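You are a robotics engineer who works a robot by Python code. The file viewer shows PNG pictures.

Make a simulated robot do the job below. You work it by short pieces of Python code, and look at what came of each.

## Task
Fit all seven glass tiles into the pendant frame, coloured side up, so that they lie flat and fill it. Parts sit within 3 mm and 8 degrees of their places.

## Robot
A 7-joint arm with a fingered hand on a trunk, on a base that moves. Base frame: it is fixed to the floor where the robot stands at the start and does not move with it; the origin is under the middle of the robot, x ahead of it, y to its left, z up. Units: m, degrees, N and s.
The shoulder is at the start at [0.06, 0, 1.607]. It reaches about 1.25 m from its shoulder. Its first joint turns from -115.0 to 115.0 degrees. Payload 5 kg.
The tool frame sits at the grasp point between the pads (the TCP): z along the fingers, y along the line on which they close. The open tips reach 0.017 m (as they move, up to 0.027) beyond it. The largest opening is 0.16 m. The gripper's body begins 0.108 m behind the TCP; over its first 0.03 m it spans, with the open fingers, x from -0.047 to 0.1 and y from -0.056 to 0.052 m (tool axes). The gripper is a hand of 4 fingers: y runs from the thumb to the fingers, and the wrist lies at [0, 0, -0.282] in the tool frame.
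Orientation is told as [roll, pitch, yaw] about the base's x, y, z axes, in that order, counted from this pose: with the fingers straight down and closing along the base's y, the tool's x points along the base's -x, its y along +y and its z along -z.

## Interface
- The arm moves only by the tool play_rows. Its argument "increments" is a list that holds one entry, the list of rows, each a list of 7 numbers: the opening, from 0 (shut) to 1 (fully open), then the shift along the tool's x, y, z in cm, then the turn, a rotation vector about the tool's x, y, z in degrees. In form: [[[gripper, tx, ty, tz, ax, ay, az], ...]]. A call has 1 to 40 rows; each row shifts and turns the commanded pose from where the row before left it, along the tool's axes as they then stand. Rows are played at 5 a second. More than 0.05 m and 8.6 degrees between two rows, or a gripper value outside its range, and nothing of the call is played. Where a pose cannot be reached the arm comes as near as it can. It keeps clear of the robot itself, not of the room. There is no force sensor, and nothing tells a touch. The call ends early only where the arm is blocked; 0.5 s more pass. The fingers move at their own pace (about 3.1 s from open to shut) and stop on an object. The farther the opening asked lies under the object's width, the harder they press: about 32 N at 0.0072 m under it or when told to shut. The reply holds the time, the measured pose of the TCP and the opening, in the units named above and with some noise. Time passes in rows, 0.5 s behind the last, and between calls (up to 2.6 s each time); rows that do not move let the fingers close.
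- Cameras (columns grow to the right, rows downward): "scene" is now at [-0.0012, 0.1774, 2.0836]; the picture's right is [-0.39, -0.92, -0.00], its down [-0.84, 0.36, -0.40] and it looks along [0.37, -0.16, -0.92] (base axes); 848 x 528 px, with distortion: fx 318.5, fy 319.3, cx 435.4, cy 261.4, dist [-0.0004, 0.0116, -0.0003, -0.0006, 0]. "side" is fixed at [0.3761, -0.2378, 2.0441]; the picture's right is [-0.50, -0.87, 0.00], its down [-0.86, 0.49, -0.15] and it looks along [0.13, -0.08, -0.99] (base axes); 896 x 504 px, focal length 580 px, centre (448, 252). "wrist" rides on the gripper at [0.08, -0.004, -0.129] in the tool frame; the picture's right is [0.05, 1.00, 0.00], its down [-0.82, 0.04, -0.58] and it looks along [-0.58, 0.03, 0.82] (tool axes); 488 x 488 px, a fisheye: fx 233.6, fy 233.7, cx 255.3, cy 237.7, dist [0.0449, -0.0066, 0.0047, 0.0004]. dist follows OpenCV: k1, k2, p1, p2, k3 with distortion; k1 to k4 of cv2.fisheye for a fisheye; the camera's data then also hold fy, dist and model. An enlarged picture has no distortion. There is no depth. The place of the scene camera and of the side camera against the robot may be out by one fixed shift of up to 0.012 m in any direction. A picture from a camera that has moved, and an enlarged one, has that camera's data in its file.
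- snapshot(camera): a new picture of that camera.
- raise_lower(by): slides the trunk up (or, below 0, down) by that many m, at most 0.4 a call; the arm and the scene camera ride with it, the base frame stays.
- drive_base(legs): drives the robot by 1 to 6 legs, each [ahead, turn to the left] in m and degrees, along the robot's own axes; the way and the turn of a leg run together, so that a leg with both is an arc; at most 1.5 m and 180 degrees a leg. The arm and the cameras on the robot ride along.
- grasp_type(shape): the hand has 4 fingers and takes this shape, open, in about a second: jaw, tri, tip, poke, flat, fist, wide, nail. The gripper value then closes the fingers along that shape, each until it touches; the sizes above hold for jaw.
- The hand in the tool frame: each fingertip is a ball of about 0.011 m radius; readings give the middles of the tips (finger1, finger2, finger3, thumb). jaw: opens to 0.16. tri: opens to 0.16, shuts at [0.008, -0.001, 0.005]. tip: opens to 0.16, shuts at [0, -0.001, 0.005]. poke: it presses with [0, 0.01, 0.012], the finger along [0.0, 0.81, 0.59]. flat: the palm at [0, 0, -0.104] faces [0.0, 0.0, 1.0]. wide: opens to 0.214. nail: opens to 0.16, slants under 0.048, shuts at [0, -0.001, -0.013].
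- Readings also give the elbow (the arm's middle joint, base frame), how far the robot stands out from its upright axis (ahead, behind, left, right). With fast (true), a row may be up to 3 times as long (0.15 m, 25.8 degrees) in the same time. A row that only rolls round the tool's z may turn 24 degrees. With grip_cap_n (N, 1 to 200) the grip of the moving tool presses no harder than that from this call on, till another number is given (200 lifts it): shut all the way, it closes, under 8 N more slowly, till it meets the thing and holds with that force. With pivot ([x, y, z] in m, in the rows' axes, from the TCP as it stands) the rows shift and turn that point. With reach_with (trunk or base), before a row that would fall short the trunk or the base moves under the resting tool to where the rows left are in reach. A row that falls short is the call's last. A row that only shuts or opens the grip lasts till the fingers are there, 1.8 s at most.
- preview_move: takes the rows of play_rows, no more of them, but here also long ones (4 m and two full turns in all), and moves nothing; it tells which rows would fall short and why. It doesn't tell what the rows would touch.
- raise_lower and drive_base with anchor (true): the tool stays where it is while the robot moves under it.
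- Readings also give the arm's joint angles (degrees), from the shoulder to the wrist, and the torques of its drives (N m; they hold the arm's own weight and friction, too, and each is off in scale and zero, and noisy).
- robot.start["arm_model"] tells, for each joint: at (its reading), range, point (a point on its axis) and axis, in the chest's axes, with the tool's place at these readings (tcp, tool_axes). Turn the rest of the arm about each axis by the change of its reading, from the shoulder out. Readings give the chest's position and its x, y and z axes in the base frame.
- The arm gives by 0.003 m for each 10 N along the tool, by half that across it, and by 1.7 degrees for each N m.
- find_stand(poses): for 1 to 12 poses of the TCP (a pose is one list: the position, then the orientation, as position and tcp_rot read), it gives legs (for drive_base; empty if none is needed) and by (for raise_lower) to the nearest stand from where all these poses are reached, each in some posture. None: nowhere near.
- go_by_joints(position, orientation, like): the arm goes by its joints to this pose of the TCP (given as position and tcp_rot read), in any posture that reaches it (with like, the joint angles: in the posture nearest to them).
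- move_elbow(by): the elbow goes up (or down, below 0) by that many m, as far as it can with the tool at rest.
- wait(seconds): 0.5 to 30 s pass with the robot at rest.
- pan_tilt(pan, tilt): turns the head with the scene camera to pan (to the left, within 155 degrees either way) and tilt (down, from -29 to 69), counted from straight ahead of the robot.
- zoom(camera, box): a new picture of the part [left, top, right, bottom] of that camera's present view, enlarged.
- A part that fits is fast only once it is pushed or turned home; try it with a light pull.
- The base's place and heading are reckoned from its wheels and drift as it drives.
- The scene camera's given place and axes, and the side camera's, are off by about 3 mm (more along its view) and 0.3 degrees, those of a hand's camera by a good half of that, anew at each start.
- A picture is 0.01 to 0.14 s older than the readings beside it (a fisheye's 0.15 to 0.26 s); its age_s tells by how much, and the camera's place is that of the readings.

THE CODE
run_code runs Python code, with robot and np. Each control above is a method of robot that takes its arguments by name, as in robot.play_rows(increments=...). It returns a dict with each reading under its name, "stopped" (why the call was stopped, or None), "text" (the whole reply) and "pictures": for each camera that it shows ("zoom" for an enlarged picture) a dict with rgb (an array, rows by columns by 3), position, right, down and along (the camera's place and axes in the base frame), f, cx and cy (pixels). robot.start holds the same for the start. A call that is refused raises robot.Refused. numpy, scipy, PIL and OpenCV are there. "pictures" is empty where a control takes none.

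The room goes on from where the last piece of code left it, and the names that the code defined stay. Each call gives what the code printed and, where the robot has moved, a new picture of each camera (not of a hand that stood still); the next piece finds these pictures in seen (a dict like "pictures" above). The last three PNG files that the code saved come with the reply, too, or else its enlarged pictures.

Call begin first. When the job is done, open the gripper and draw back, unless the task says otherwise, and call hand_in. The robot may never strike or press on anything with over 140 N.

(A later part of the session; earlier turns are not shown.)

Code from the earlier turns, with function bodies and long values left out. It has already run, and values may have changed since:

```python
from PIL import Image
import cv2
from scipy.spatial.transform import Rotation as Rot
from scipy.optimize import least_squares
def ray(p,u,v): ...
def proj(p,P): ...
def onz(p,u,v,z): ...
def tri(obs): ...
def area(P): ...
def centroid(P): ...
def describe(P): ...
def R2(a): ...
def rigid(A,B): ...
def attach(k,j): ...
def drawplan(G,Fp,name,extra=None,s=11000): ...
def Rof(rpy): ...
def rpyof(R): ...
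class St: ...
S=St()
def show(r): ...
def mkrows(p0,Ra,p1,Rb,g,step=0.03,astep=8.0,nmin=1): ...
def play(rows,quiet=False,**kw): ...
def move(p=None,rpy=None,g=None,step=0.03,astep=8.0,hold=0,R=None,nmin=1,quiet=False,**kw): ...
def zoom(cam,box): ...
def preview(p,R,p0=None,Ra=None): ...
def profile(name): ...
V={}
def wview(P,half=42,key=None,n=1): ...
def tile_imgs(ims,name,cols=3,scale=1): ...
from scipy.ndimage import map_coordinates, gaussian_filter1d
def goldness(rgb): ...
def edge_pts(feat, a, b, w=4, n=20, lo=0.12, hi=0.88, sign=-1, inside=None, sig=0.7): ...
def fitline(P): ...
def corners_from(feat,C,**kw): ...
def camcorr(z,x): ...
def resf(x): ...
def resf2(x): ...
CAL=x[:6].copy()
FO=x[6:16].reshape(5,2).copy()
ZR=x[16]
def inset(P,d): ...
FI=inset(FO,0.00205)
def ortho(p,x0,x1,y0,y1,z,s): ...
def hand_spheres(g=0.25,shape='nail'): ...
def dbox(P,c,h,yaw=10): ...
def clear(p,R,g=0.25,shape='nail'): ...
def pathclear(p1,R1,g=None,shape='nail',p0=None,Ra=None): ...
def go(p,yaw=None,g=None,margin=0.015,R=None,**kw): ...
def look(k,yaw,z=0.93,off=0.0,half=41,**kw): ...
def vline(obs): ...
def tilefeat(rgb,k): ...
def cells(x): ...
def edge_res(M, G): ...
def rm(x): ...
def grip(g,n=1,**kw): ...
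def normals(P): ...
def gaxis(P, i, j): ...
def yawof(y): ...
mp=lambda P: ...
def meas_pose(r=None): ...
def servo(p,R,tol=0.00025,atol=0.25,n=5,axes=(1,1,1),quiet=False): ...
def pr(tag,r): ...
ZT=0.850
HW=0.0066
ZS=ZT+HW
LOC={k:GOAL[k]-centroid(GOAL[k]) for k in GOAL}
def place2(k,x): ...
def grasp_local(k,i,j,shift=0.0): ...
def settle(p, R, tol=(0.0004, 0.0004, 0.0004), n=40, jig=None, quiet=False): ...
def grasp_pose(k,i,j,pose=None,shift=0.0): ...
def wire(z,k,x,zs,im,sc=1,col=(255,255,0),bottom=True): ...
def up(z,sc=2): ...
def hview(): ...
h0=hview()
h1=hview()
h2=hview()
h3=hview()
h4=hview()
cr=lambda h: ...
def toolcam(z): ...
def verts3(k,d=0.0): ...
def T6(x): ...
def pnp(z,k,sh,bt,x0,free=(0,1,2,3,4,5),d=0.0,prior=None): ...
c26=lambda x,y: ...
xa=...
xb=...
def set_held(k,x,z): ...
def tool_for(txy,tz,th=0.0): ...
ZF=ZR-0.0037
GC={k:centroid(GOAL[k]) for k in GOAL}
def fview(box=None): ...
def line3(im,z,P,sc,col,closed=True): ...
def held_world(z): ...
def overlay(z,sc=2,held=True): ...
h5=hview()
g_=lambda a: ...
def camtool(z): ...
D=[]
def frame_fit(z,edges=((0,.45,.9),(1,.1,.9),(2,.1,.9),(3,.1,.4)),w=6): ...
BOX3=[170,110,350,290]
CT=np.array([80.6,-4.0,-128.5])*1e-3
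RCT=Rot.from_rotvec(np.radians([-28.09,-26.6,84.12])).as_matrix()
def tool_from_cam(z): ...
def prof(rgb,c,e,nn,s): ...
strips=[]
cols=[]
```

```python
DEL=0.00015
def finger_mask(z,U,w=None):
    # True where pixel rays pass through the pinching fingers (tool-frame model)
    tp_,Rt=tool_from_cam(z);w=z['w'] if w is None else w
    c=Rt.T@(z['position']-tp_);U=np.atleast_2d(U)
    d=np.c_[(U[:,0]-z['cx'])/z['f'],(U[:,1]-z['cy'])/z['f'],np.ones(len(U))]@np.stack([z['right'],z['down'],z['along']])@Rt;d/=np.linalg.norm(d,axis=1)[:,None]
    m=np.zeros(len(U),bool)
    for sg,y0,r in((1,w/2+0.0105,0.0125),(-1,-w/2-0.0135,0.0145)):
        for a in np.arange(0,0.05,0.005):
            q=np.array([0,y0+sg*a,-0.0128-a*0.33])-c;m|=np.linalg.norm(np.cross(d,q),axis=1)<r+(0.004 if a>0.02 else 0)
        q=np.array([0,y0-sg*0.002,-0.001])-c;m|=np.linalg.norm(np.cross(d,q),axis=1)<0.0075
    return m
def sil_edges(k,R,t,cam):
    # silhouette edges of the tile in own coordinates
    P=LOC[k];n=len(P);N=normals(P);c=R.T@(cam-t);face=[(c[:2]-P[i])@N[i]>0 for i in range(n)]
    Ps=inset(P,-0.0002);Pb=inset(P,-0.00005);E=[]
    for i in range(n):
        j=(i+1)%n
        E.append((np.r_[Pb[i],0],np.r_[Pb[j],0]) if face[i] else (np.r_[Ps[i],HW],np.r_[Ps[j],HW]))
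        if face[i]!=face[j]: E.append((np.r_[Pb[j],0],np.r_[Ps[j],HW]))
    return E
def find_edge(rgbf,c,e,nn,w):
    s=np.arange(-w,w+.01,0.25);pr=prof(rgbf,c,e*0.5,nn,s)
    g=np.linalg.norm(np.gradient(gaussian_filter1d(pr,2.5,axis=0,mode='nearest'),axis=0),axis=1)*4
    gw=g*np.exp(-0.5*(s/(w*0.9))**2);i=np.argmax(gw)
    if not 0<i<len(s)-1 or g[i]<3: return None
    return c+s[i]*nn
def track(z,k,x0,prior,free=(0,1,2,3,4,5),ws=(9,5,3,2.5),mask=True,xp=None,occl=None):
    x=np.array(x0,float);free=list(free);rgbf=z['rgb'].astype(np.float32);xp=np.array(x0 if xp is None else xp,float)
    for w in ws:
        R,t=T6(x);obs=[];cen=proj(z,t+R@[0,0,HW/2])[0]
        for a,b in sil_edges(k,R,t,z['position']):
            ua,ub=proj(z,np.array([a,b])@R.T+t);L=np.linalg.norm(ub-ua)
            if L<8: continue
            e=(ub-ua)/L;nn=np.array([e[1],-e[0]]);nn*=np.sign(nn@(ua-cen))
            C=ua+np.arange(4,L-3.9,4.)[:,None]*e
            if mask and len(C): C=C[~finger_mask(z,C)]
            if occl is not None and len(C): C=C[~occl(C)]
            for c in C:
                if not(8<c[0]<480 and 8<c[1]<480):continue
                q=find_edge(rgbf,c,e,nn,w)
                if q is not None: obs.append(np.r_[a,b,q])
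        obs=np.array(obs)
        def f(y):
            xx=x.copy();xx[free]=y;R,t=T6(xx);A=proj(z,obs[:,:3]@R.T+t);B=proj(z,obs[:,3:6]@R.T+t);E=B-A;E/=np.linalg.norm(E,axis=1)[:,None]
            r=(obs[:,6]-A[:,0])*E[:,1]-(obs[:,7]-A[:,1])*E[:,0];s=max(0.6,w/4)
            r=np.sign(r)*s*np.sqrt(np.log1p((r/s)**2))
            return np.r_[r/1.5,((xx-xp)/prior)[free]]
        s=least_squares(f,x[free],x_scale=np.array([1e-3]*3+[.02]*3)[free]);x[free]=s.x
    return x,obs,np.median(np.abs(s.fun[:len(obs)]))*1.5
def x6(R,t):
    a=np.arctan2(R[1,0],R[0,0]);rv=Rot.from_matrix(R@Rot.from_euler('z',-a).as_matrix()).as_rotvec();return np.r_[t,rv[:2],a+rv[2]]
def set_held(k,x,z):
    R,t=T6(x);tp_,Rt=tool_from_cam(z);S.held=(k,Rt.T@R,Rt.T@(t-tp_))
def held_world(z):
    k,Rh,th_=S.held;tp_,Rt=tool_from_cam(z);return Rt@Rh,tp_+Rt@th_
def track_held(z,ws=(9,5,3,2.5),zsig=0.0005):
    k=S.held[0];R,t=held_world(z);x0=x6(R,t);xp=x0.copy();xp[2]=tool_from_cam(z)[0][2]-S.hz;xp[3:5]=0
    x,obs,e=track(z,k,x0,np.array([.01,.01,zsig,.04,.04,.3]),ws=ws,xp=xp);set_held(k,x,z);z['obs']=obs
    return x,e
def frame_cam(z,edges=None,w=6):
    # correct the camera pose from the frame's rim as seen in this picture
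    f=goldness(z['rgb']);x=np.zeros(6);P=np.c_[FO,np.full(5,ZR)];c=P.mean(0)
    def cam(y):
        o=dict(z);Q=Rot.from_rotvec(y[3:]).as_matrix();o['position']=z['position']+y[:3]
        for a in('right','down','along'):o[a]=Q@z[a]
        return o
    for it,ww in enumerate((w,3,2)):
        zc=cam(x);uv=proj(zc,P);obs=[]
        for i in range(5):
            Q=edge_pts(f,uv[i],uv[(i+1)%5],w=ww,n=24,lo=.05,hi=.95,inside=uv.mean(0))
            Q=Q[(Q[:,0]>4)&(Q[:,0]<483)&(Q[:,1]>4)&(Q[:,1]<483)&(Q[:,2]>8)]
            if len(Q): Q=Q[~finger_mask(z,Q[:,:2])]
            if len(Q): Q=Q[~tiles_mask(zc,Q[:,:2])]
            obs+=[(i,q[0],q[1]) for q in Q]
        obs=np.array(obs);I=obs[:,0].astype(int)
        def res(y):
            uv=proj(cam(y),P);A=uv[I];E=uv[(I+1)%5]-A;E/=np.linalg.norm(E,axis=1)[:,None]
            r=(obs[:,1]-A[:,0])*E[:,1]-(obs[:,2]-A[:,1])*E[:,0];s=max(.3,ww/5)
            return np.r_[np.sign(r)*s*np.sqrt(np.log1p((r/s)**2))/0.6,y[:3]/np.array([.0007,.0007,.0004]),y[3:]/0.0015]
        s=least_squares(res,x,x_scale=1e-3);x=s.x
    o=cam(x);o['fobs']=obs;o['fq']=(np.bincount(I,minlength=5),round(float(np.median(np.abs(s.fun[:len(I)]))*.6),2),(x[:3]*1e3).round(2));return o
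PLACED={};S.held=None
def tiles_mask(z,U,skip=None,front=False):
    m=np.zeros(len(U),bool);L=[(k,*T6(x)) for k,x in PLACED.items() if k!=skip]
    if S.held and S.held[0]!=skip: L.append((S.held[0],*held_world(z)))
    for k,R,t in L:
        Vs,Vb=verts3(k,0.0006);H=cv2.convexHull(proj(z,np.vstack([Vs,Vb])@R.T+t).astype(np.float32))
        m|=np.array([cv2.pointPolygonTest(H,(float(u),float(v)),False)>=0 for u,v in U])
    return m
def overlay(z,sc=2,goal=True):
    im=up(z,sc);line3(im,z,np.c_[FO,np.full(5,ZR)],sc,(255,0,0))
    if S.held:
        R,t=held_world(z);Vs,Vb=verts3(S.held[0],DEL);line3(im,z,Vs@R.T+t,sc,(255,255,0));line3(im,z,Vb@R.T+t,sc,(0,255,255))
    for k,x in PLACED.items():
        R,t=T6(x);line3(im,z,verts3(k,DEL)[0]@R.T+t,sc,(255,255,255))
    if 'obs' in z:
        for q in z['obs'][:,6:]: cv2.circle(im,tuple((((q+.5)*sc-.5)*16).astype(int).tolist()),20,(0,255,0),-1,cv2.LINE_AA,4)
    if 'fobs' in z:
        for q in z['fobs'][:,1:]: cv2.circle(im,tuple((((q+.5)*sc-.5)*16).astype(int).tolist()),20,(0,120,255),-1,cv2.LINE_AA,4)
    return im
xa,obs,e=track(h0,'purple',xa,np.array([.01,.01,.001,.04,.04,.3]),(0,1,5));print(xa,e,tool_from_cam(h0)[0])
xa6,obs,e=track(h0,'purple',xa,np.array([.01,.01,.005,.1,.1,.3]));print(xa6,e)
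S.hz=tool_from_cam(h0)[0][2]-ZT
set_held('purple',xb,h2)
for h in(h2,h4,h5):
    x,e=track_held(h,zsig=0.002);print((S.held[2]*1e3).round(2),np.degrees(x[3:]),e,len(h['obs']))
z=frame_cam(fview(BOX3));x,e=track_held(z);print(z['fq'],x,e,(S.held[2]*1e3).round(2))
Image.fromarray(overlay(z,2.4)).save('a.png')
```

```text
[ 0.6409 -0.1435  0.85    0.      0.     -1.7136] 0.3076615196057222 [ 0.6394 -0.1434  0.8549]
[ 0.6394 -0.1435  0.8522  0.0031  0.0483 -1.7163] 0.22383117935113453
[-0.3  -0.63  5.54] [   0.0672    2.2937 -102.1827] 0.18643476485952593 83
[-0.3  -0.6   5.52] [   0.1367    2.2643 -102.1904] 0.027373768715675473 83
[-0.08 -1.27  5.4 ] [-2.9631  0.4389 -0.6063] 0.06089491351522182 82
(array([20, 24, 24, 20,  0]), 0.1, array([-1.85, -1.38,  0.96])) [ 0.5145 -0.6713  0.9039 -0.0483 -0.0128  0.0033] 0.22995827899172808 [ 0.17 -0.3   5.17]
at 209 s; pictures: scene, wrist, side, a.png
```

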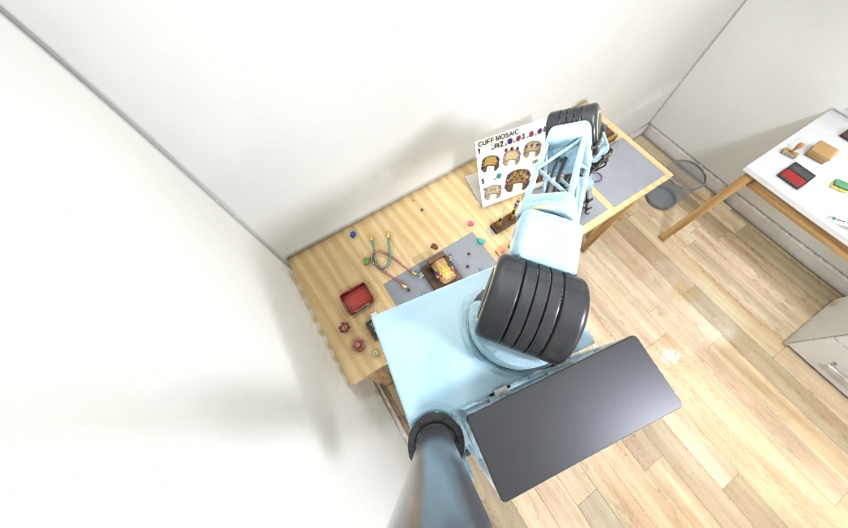

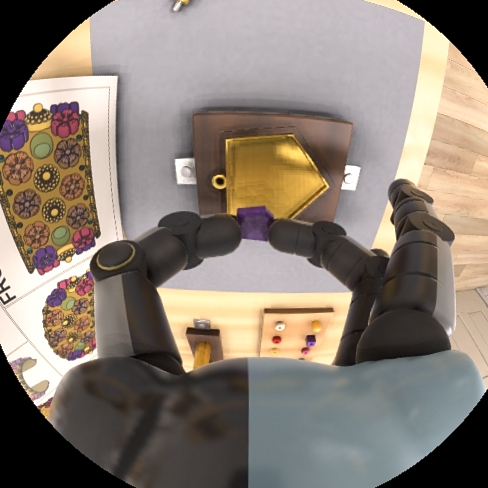

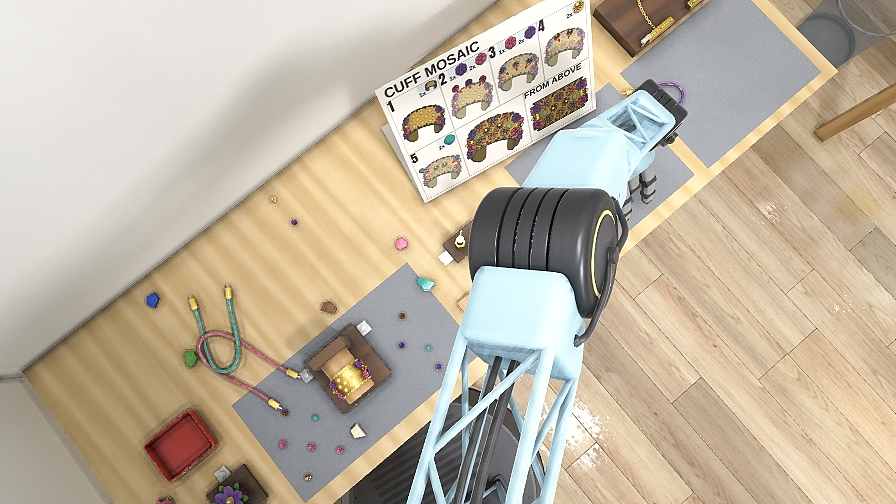

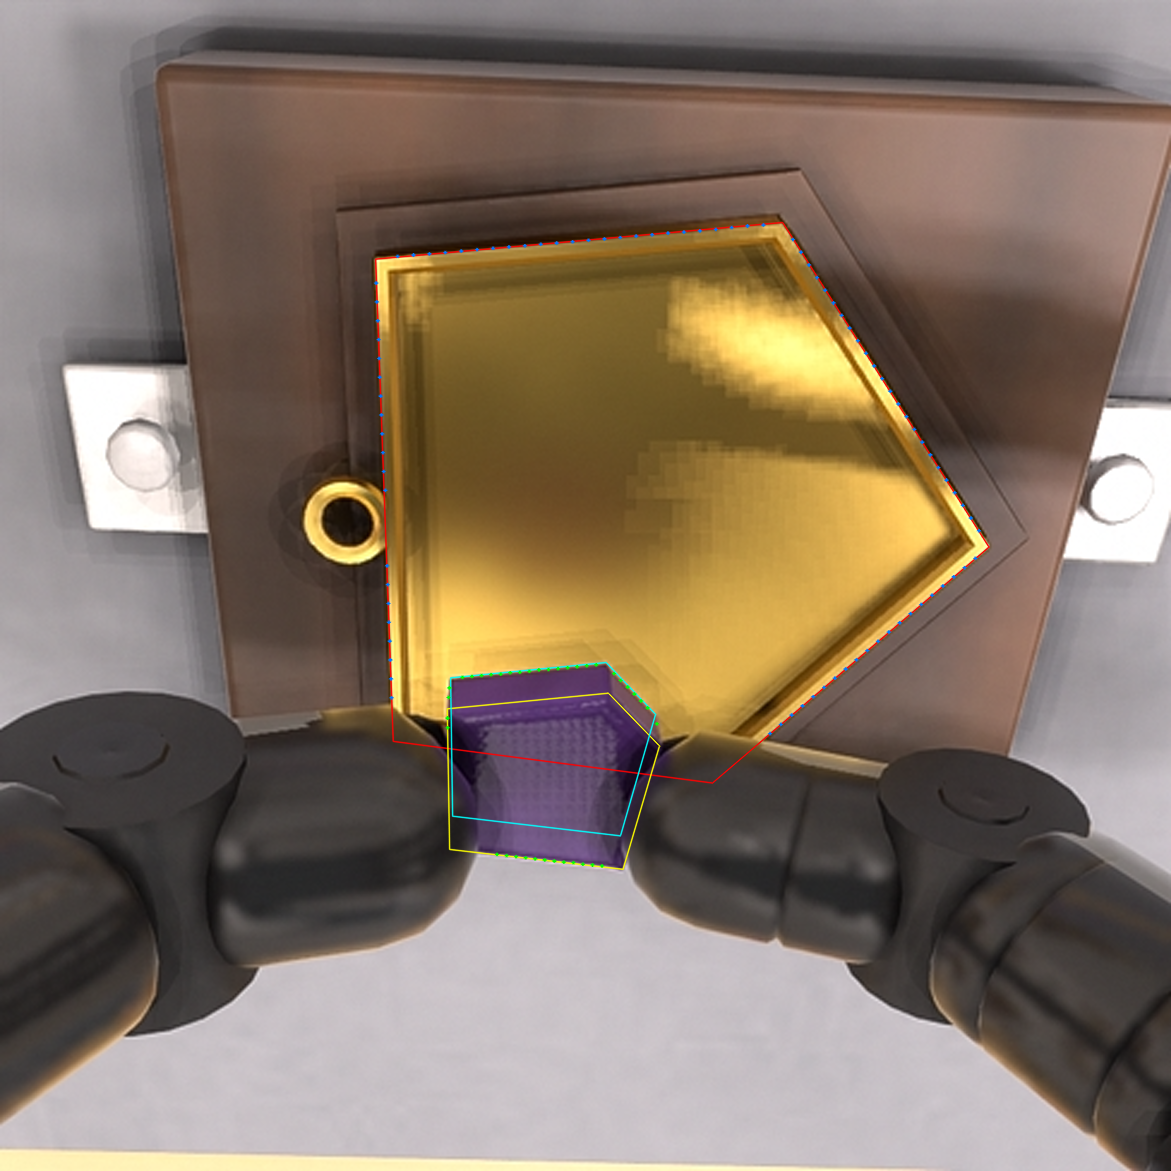

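```python
NF=normals(FI)
WALLS={'purple':(3,4),'blue':(4,0),'brown':(0,1),'green':(1,2),'teal':(2,3),'cream':(3,)}
def outshift(k,d):
    if k=='pink':return np.zeros(2)
    A=NF[list(WALLS[k])];return np.linalg.lstsq(A,np.full(len(A),d),rcond=None)[0]
def wallgap(k,x):
    R,t=T6(x);P=(verts3(k,DEL)[1]@R.T+t)[:,:2]
    return [round(float(((FI[i]-P)@NF[i]).min()*1e3),2) for i in WALLS.get(k,())]
def vlook(box=None):
    z=frame_cam(fview(box or BOX3));x,e=track_held(z);S.z=z;S.x=x;k=S.held[0]
    print('tile d(mm)',((x[:2]-GC[k])*1e3).round(2),'h',round((x[2]-ZF)*1e3,2),'th',round(np.degrees(x[5]),1),'tilt',np.degrees(x[3:5]).round(1),'gaps',wallgap(k,x),'| hand',(S.held[2]*1e3).round(1),'w',z['w'],'q',round(e,2),len(z['obs']),z['fq'])
    return x
def vservo(dxy,h,th=0.0,n=5,tol=0.00035,ztol=0.0004,maxstep=0.03,first=True,gain=1.0):
    k=S.held[0]
    for i in range(n+1):
        x=vlook() if (i or first) else S.x
        e=np.r_[GC[k]+dxy,ZF+h]-x[:3];da=th-x[5]
        if i==n or (np.abs(e[:2]).max()<tol and abs(e[2])<ztol and abs(da)<np.radians(0.7)): break
        assert np.linalg.norm(e)<maxstep and abs(da)<0.3
        if abs(da)<np.radians(0.4): da=0
        move(S.p+e*gain,R=Rot.from_euler('z',da).as_matrix()@S.R,step=0.004,astep=3,hold=1,quiet=True)
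    return x
vservo(outshift('purple',-0.0015),0.008,n=2,tol=0.0006,ztol=0.001)
vservo(outshift('purple',-0.0012),0.0015,n=3,tol=0.0006,first=False)
Image.fromarray(overlay(S.z,2.4)).save('a.png')
```

```text
tile d(mm) [-6.39 -3.79] h 30.52 th 0.1 tilt [-2.8 -0.7] gaps [7.84, 4.36] | hand [ 0.2 -0.3  5.2] w 0.0148 q 0.24 38 (array([20, 24, 24, 20,  0]), 0.1, array([-1.85, -1.38,  0.89]))
tile d(mm) [-1.51 -1.77] h 8.55 th -0.1 tilt [-0.2 -0.5] gaps [2.69, 2.59] | hand [ 0.1 -0.3  5. ] w 0.0148 q 0.02 37 (array([13, 24, 24, 16,  0]), 0.11, array([-1.04, -0.83, -1.  ]))
tile d(mm) [-1.08 -0.74] h 0.99 th -0.1 tilt [1.5 0.4] gaps [2.09, 1.58] | hand [-0.  -0.1  4.8] w 0.0148 q 0.29 38 (array([10, 24, 24, 15,  8]), 0.06, array([-1.79, -1.77,  0.94]))
tile d(mm) [-0.98 -0.86] h 1.76 th -0.7 tilt [2.4 0.4] gaps [1.93, 1.62] | hand [-0.1 -0.1  4.7] w 0.0148 q 0.35 38 (array([10, 24, 24, 15,  8]), 0.09, array([-0.7 , -0.58,  0.71]))
at 215 s; pictures: scene, wrist, side, a.png
```

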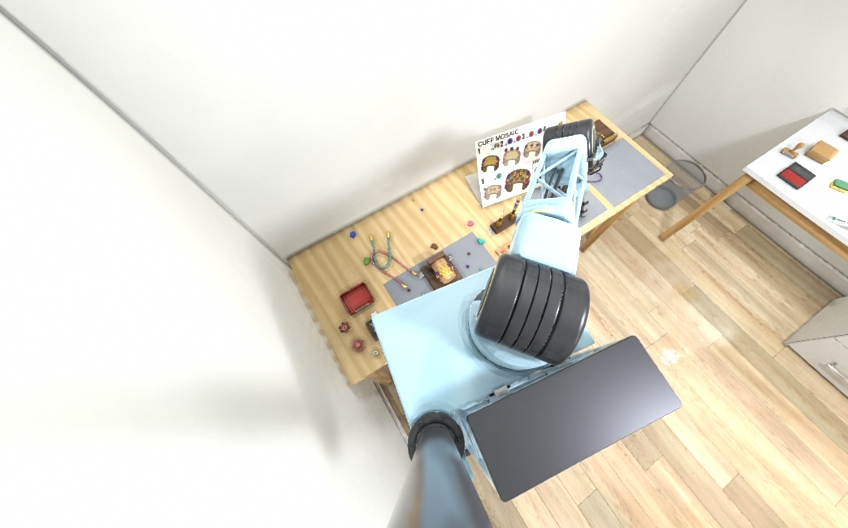

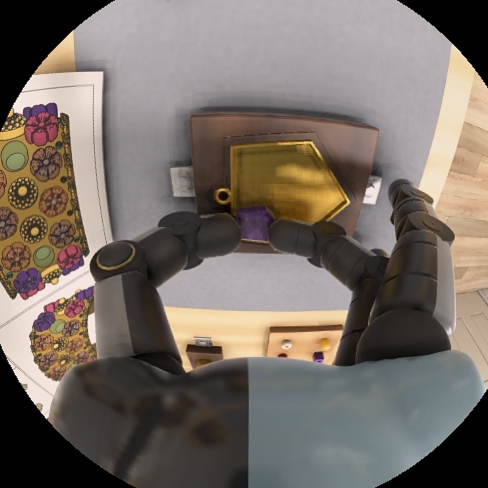

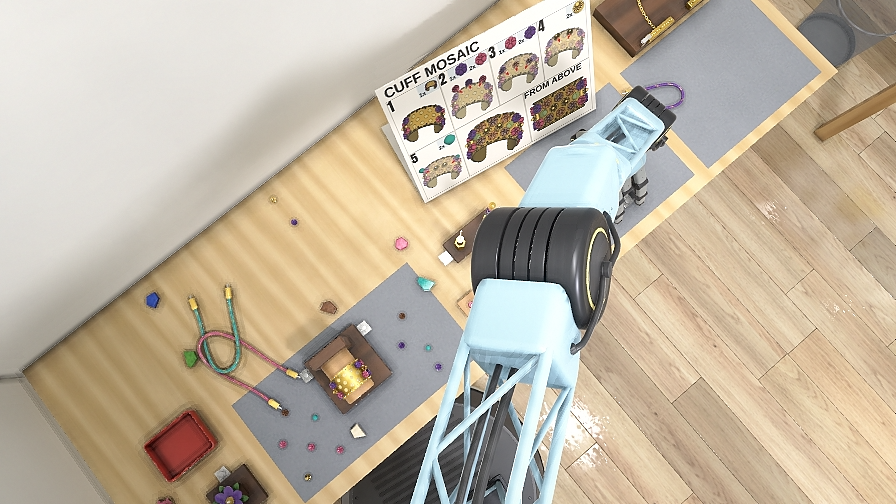

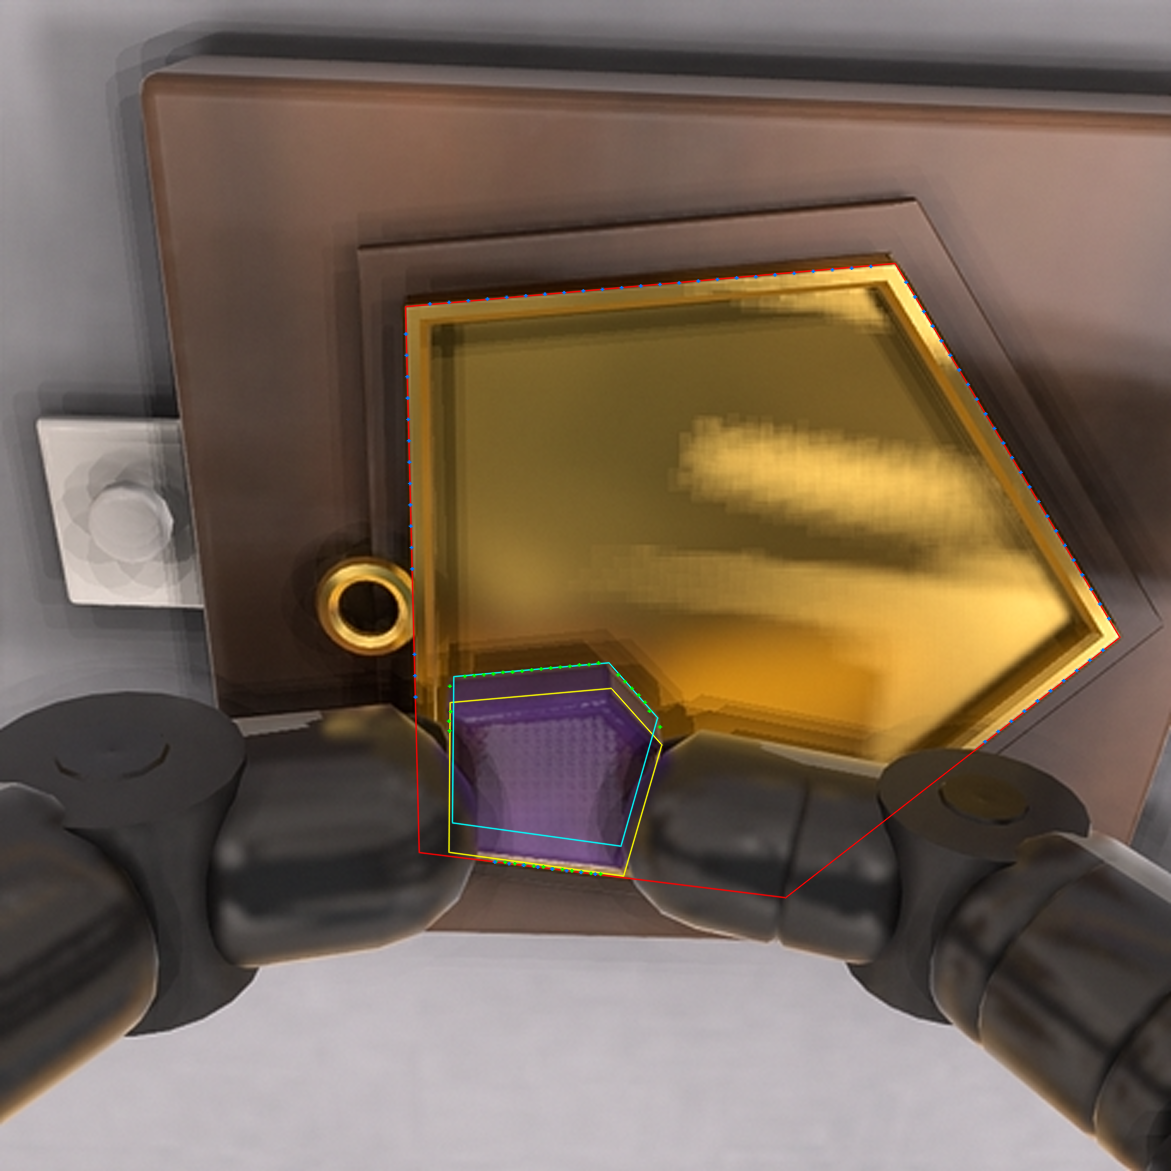

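```python
def track_held(z,ws=(5,3,2),full=False):
    k=S.held[0];R,t=held_world(z);x0=x6(R,t);tp_,Rt=tool_from_cam(z)
    if full:
        xp=x0.copy();xp[2]=tp_[2]-S.hz;xp[3:5]=0
        x,obs,e=track(z,k,x0,np.array([.01,.01,.002,.06,.06,.3]),ws=ws,xp=xp)
    else:
        x0[2]=tp_[2]-S.hz;x0[3:5]=0
        x,obs,e=track(z,k,x0,np.array([.002,.002,1,1,1,.05]),free=(0,1,5),ws=ws)
    set_held(k,x,z);z['obs']=obs;return x,e
S.hz=0.0053
x,e=track_held(h5,ws=(12,6,3,2));print(S.held[2],e)
vservo(outshift('purple',0.0009),0.0007,n=4,tol=0.0003)
Image.fromarray(overlay(S.z,2.4)).save('a.png')
```

```text
[-0.0002 -0.0013  0.0053] 0.4791125217066954
tile d(mm) [ 0.77 -0.15] h 1.11 th -1.0 tilt [0. 0.] gaps [0.03, 0.94] | hand [-0.5 -1.9  5.3] w 0.0148 q 0.36 37 (array([10, 24, 24, 15,  8]), 0.09, array([-0.69, -0.57,  0.76]))
tile d(mm) [-0.82  0.25] h 0.73 th 0.6 tilt [0. 0.] gaps [1.6, 0.54] | hand [-0.2 -0.5  5.3] w 0.0148 q 0.09 37 (array([10, 24, 24, 16,  0]), 0.07, array([-1.64, -0.12,  1.16]))
tile d(mm) [0.27 0.35] h 1.47 th 0.6 tilt [0. 0.] gaps [0.5, 0.48] | hand [-0.1 -0.2  5.3] w 0.0148 q 0.23 37 (array([10, 24, 24, 16,  0]), 0.07, array([-0.39, -0.46,  0.46]))
tile d(mm) [0.54 1.11] h 0.04 th 0.3 tilt [0. 0.] gaps [0.16, -0.21] | hand [-0.1 -0.2  5.3] w 0.0148 q 0.23 36 (array([10, 24, 24, 17,  0]), 0.13, array([-0.89, -0.62,  0.82]))
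tile d(mm) [0.61 0.72] h 1.24 th 0.4 tilt [0. 0.] gaps [0.15, 0.18] | hand [-0.1 -0.1  5.3] w 0.0148 q 0.21 36 (array([11, 24, 24, 16,  0]), 0.14, array([-1.16, -0.83,  0.28]))
at 219 s; pictures: scene, wrist, side, a.png
```

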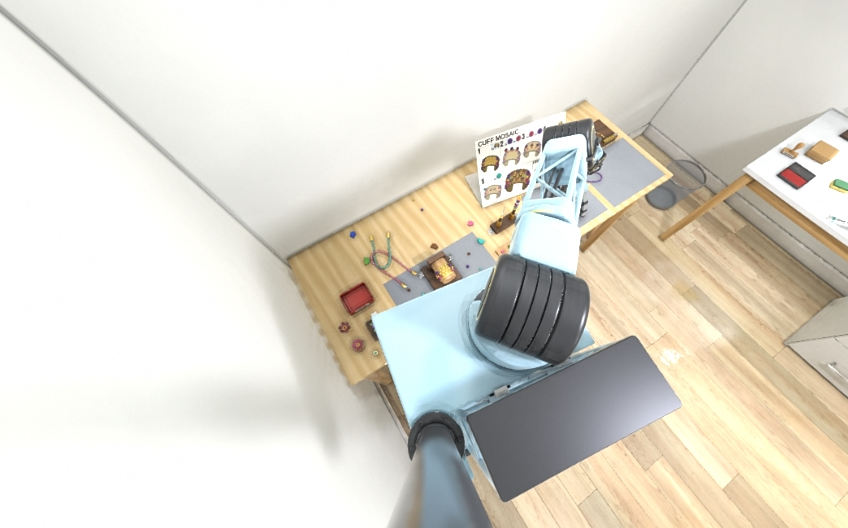

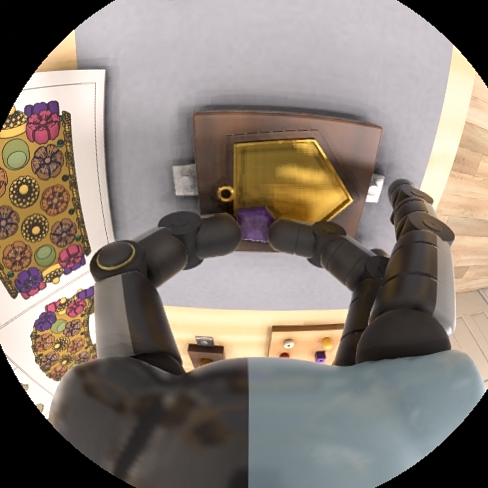

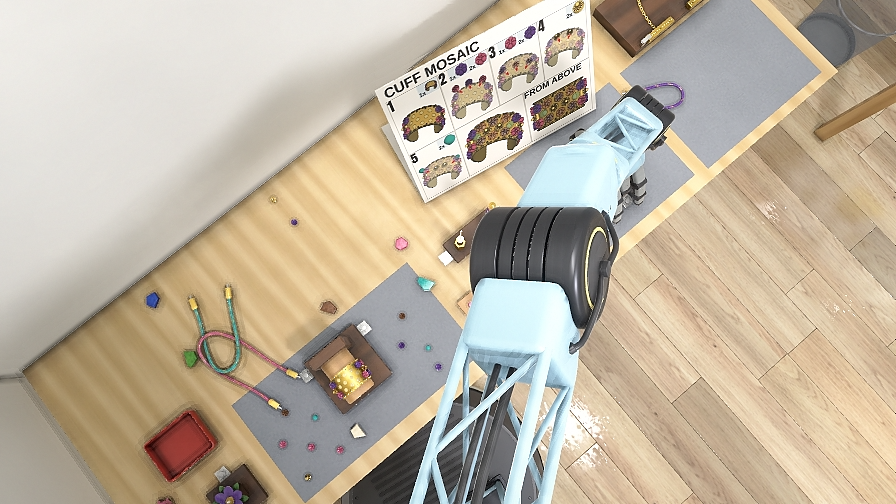

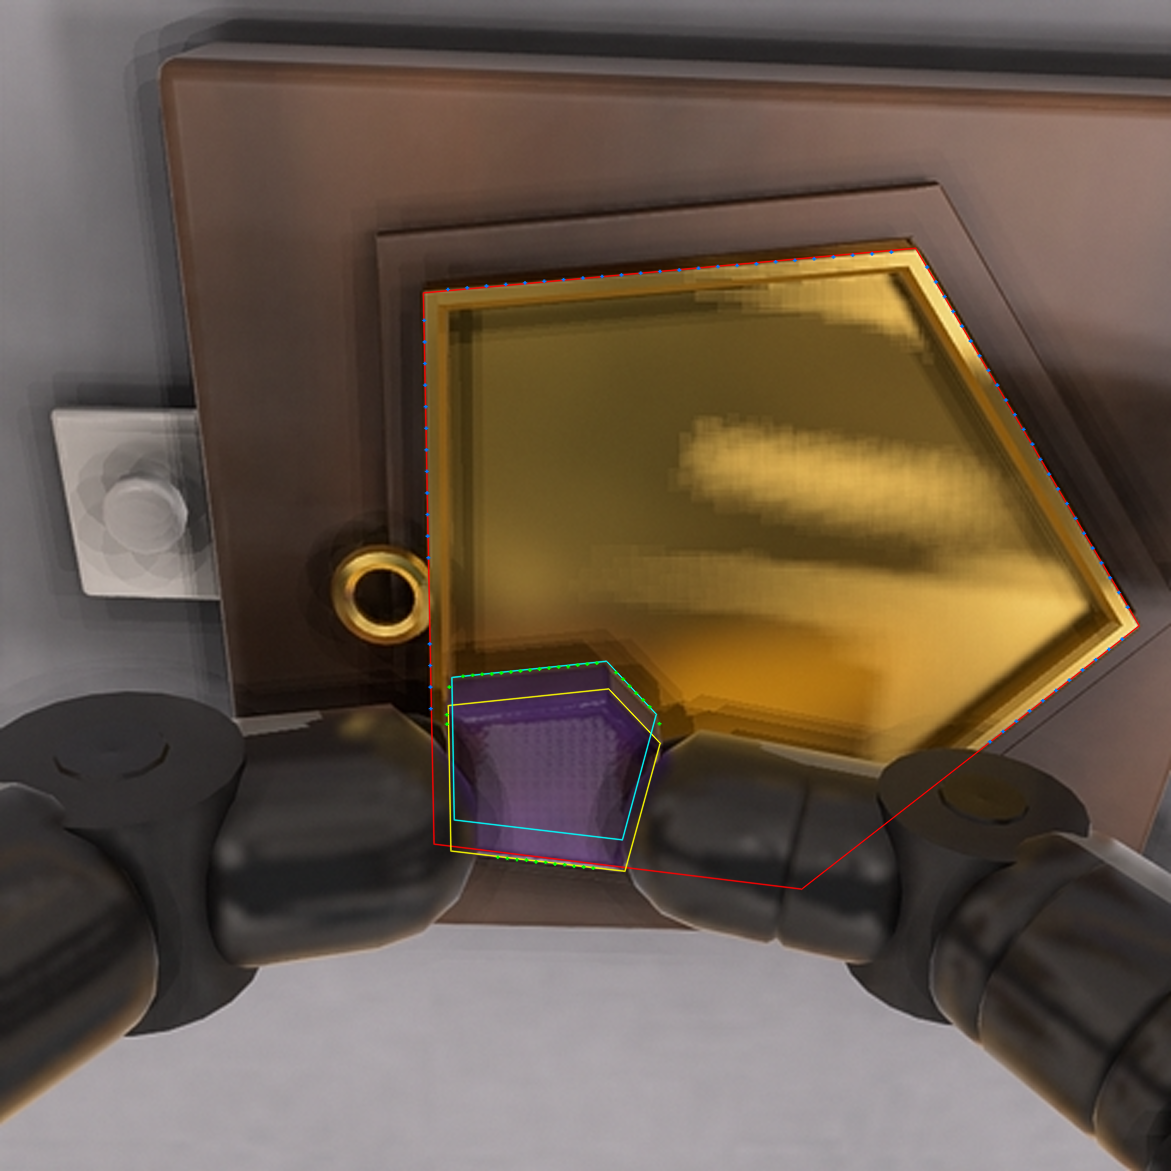

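```python
def fit_placed(z,keys=None,ws=(6,3,2)):
    for k in (keys or list(PLACED)):
        x0=PLACED[k].copy();x0[2]=ZF;x0[3:5]=0
        x,obs,e=track(z,k,x0,np.array([.002,.002,1,1,1,.06]),free=(0,1,5),ws=ws,occl=lambda U:tiles_mask(z,U,skip=k))
        PLACED[k]=x;z['obs']=np.vstack([z['obs'],obs]) if 'obs' in z else obs
        print(k,'d(mm)',((x[:2]-GC[k])*1e3).round(2),'th',round(np.degrees(x[5]),1),'gaps',wallgap(k,x),'q',round(e,2),len(obs))
move(S.p-[0,0,0.0006],hold=1,quiet=True);x=vlook()
grip(0.16,3)
PLACED['purple']=x.copy();S.held=None
za=frame_cam(fview(BOX3));fit_placed(za)
move(S.p+[0,0,0.03],step=0.008,hold=1)
move(S.p+[-0.012,-0.005,0.0],g=0.3,hold=2)
zb=frame_cam(fview([160,80,360,280]));fit_placed(zb)
tile_imgs([overlay(za,1.8),overlay(zb,1.8)],'a.png',2)
```

```text
tile d(mm) [0.64 0.52] h 0.9 th 0.4 tilt [0. 0.] gaps [0.14, 0.37] | hand [-0.1 -0.1  5.3] w 0.0148 q 0.23 37 (array([10, 24, 24, 17,  0]), 0.14, array([-1.2 , -0.74,  0.34]))
g 0.16 w 0.0243 [[0.0297, 0.1222, -0.0119], [-0.0002, 0.0232, -0.0107], [-0.03, 0.1235, -0.0136], [0.0008, -0.0253, -0.0143]] t 221.8
purple d(mm) [0.72 0.67] th -0.3 gaps [0.05, 0.24] q 0.28 67
t 223.5 pos [0.5221, -0.6672, 0.9081] rot [0.0, 0.3, 98.7] w 0.0244 stop None | cmd [ 0.5232 -0.6664  0.9086] [-0.   0.  98.6]
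t 224.3 pos [0.5108, -0.6727, 0.9096] rot [0.0, 0.3, 98.7] w 0.0493 stop None | cmd [ 0.5112 -0.6714  0.9086] [-0.   0.  98.6]
purple d(mm) [ 1.05 -0.07] th 0.4 gaps [-0.16, 0.98] q 0.16 45
at 225 s; pictures: scene, wrist, side, a.png
```

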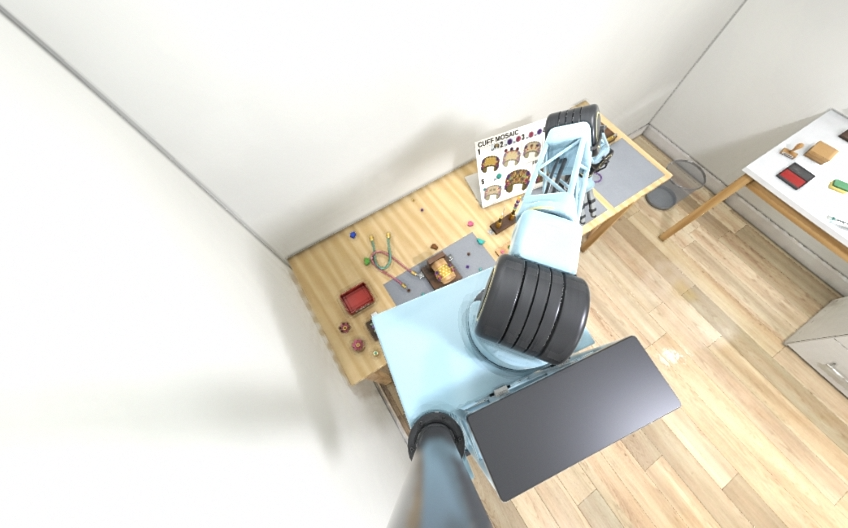

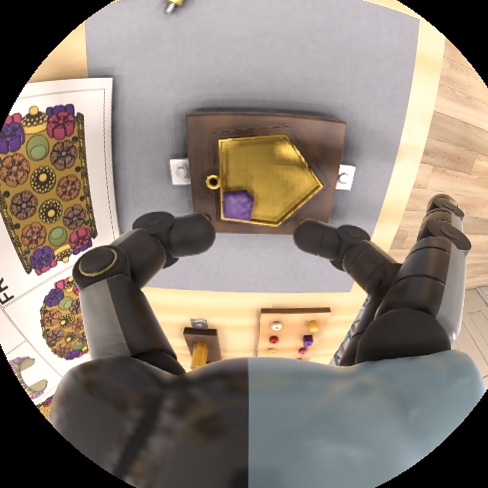

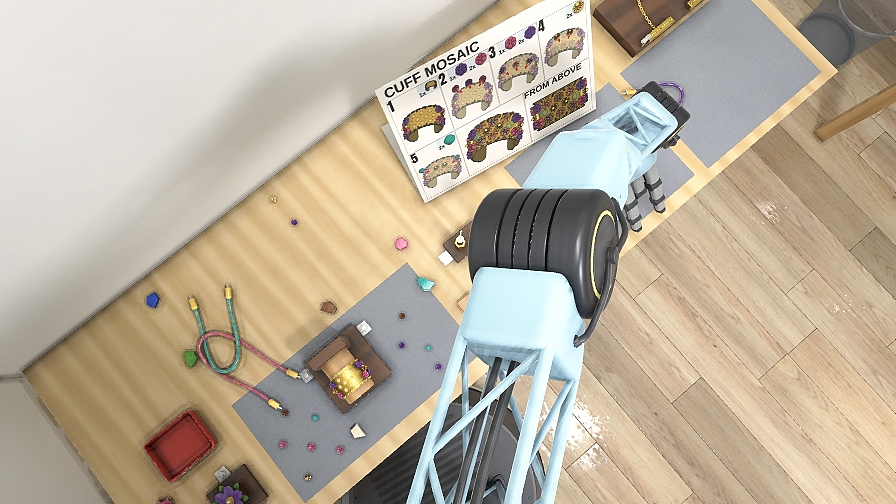

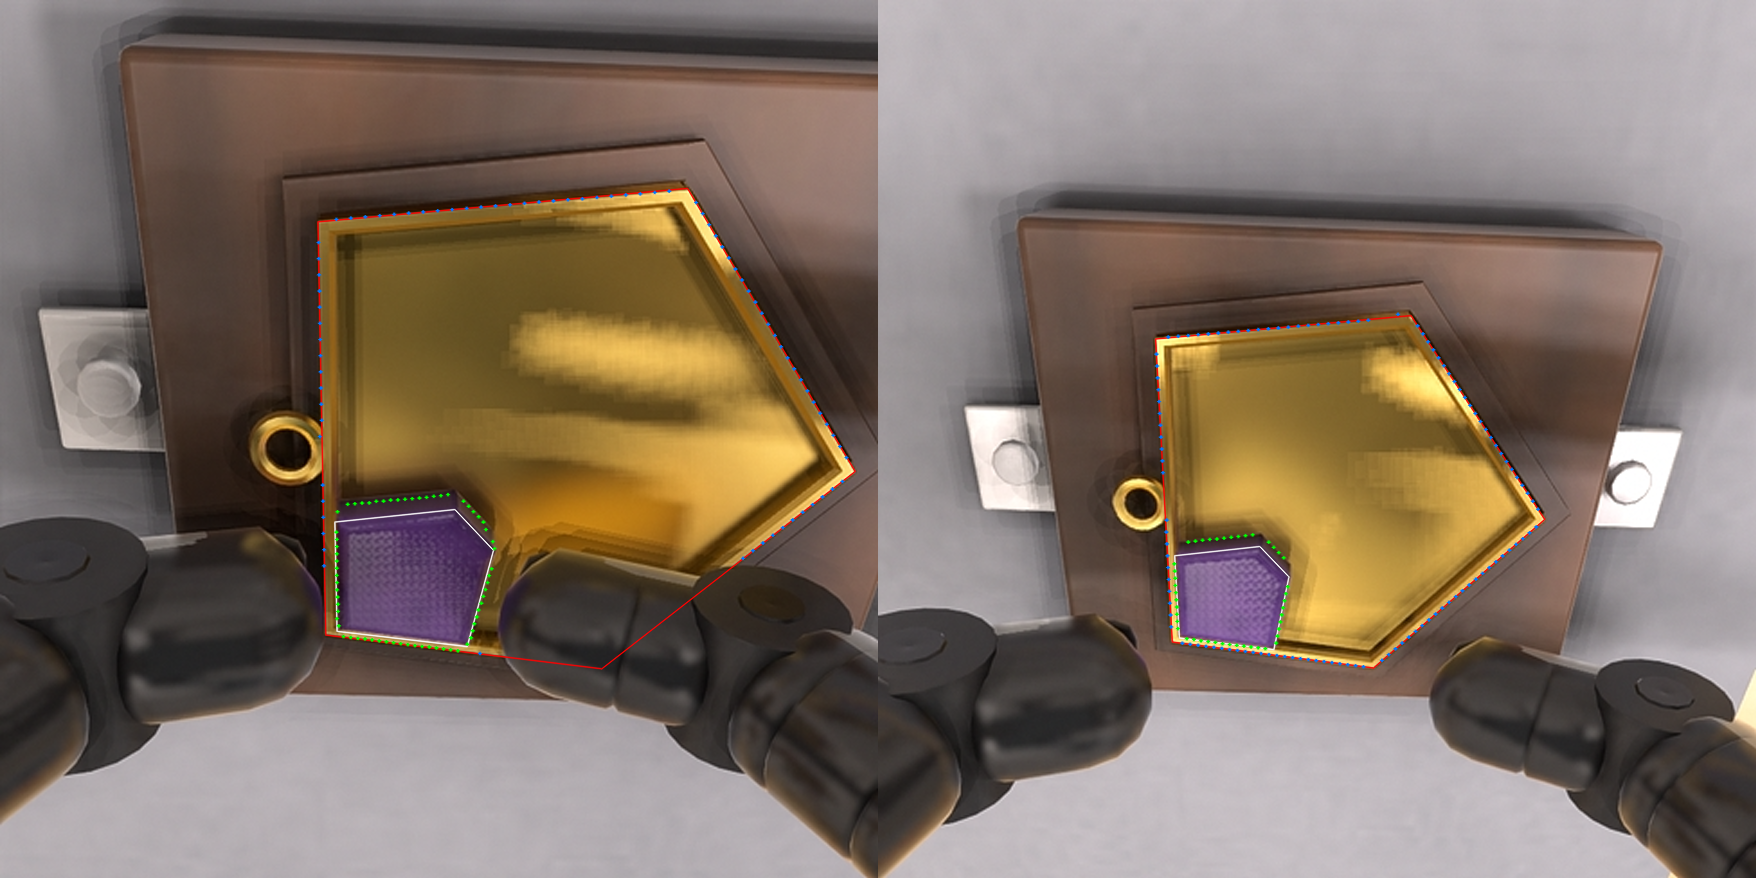

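```python
def feat2(rgb,k):
    a=cv2.GaussianBlur(rgb.astype(np.float32),(0,0),0.5)+10;R_,G_,B_=np.log(a[...,0]),np.log(a[...,1]),np.log(a[...,2])
    return {'teal':G_-R_+0.5*(B_-R_),'pink':(R_+B_)/2-G_,'purple':B_-G_,'blue':B_-(R_+G_)/2,'green':G_-R_,'brown':R_-G_,'cream':B_*0.7+G_*0.3}[k]*100
def fit_top(z,k,x0,zb=None,ws=(7,4,2.5),mask=True,keep=None):
    # shoulder outline by colour; edges hidden behind fingers are left out
    f=feat2(z['rgb'],k);x=np.array(x0,float);zb=ZF if zb is None else zb;P0=inset(LOC[k],-0.00005);n=len(P0)
    for w in ws:
        P=P0@R2(x[5]).T+x[:2];uv=proj(z,np.c_[P,np.full(n,zb+HW)]);obs=[]
        for i in range(n):
            if keep is not None and i not in keep: continue
            L=np.linalg.norm(uv[i]-uv[(i+1)%n]);Q=edge_pts(f,uv[i],uv[(i+1)%n],w=w,n=max(3,int(L/5)),lo=.15,hi=.85,inside=uv.mean(0))
            Q=Q[(Q[:,2]>1.5)&(Q[:,:2].min(1)>4)&(Q[:,:2].max(1)<483)]
            if mask and len(Q):Q=Q[~finger_mask(z,Q[:,:2])]
            obs+=[np.r_[i,onz(z,q[0],q[1],zb+HW)[:2],q[:2]] for q in Q]
        obs=np.array(obs);I=obs[:,0].astype(int)
        def res(y):
            P=P0@R2(y[2]).T+y[:2];N=normals(P);return np.r_[((obs[:,1:3]-P[I])*N[I]).sum(1)/max(1.5e-4,w*4e-5),(y-np.array(x0)[[0,1,5]])/[.003,.003,.1]]
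        s=least_squares(res,x[[0,1,5]],x_scale=[1e-3,1e-3,.02],loss='cauchy');x[[0,1,5]]=s.x
    x[2]=zb;x[3:5]=0;r=s.fun[:len(I)]*0.15
    return x,np.c_[np.zeros((len(obs),6)),obs[:,3:]],[round(float(np.median(r[I==i])),2) if (I==i).any() else None for i in range(n)]
def fit_placed(z,keys=None,ws=(7,4,2.5)):
    for k in (keys or list(PLACED)):
        x,obs,e=fit_top(z,k,PLACED[k],ws=ws);PLACED[k]=x;z['obs']=np.vstack([z['obs'],obs]) if 'obs' in z else obs
        print(k,'d(mm)',((x[:2]-GC[k])*1e3).round(2),'th',round(np.degrees(x[5]),1),'gaps',wallgap(k,x),'edge res',e)
def pview(P,half=62):
    robot.wait(seconds=0.5);s=robot.snapshot(camera='wrist')['pictures']['wrist'];u,v=proj(s,P)[0]
    return fview([u-half,v-half,u+half,v+half])
FCEN=np.r_[centroid(FO)+[-0.003,0],ZR]
def topview(z=0.905,off=0.045,half=72,fit=True):
    p=np.r_[FCEN[:2],z]-S.R[:,0]*off;p[2]=z
    go(p,hold=1,g=max(S.g,0.25),margin=0.01,quiet=True);zc=frame_cam(pview(FCEN,half));print(zc['fq'])
    if fit: fit_placed(zc)
    return zc
zb.pop('obs');fit_placed(zb)
zt=topview();Image.fromarray(overlay(zt,2.4)).save('a.png')
```

```text
purple d(mm) [ 0.93 -0.48] th -0.1 gaps [0.08, 1.45] edge res [0.09, 0.24, 0.07, 0.11, 0.22]
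(array([ 0,  0, 23, 16, 23]), 0.12, array([ 1.  , -0.67, -0.63]))
purple d(mm) [ 3.35 -0.16] th -1.8 gaps [-2.66, 0.92] edge res [-0.04, 0.16, -0.31, 0.14, -0.06]
at 227 s; pictures: scene, wrist, side, a.png
```

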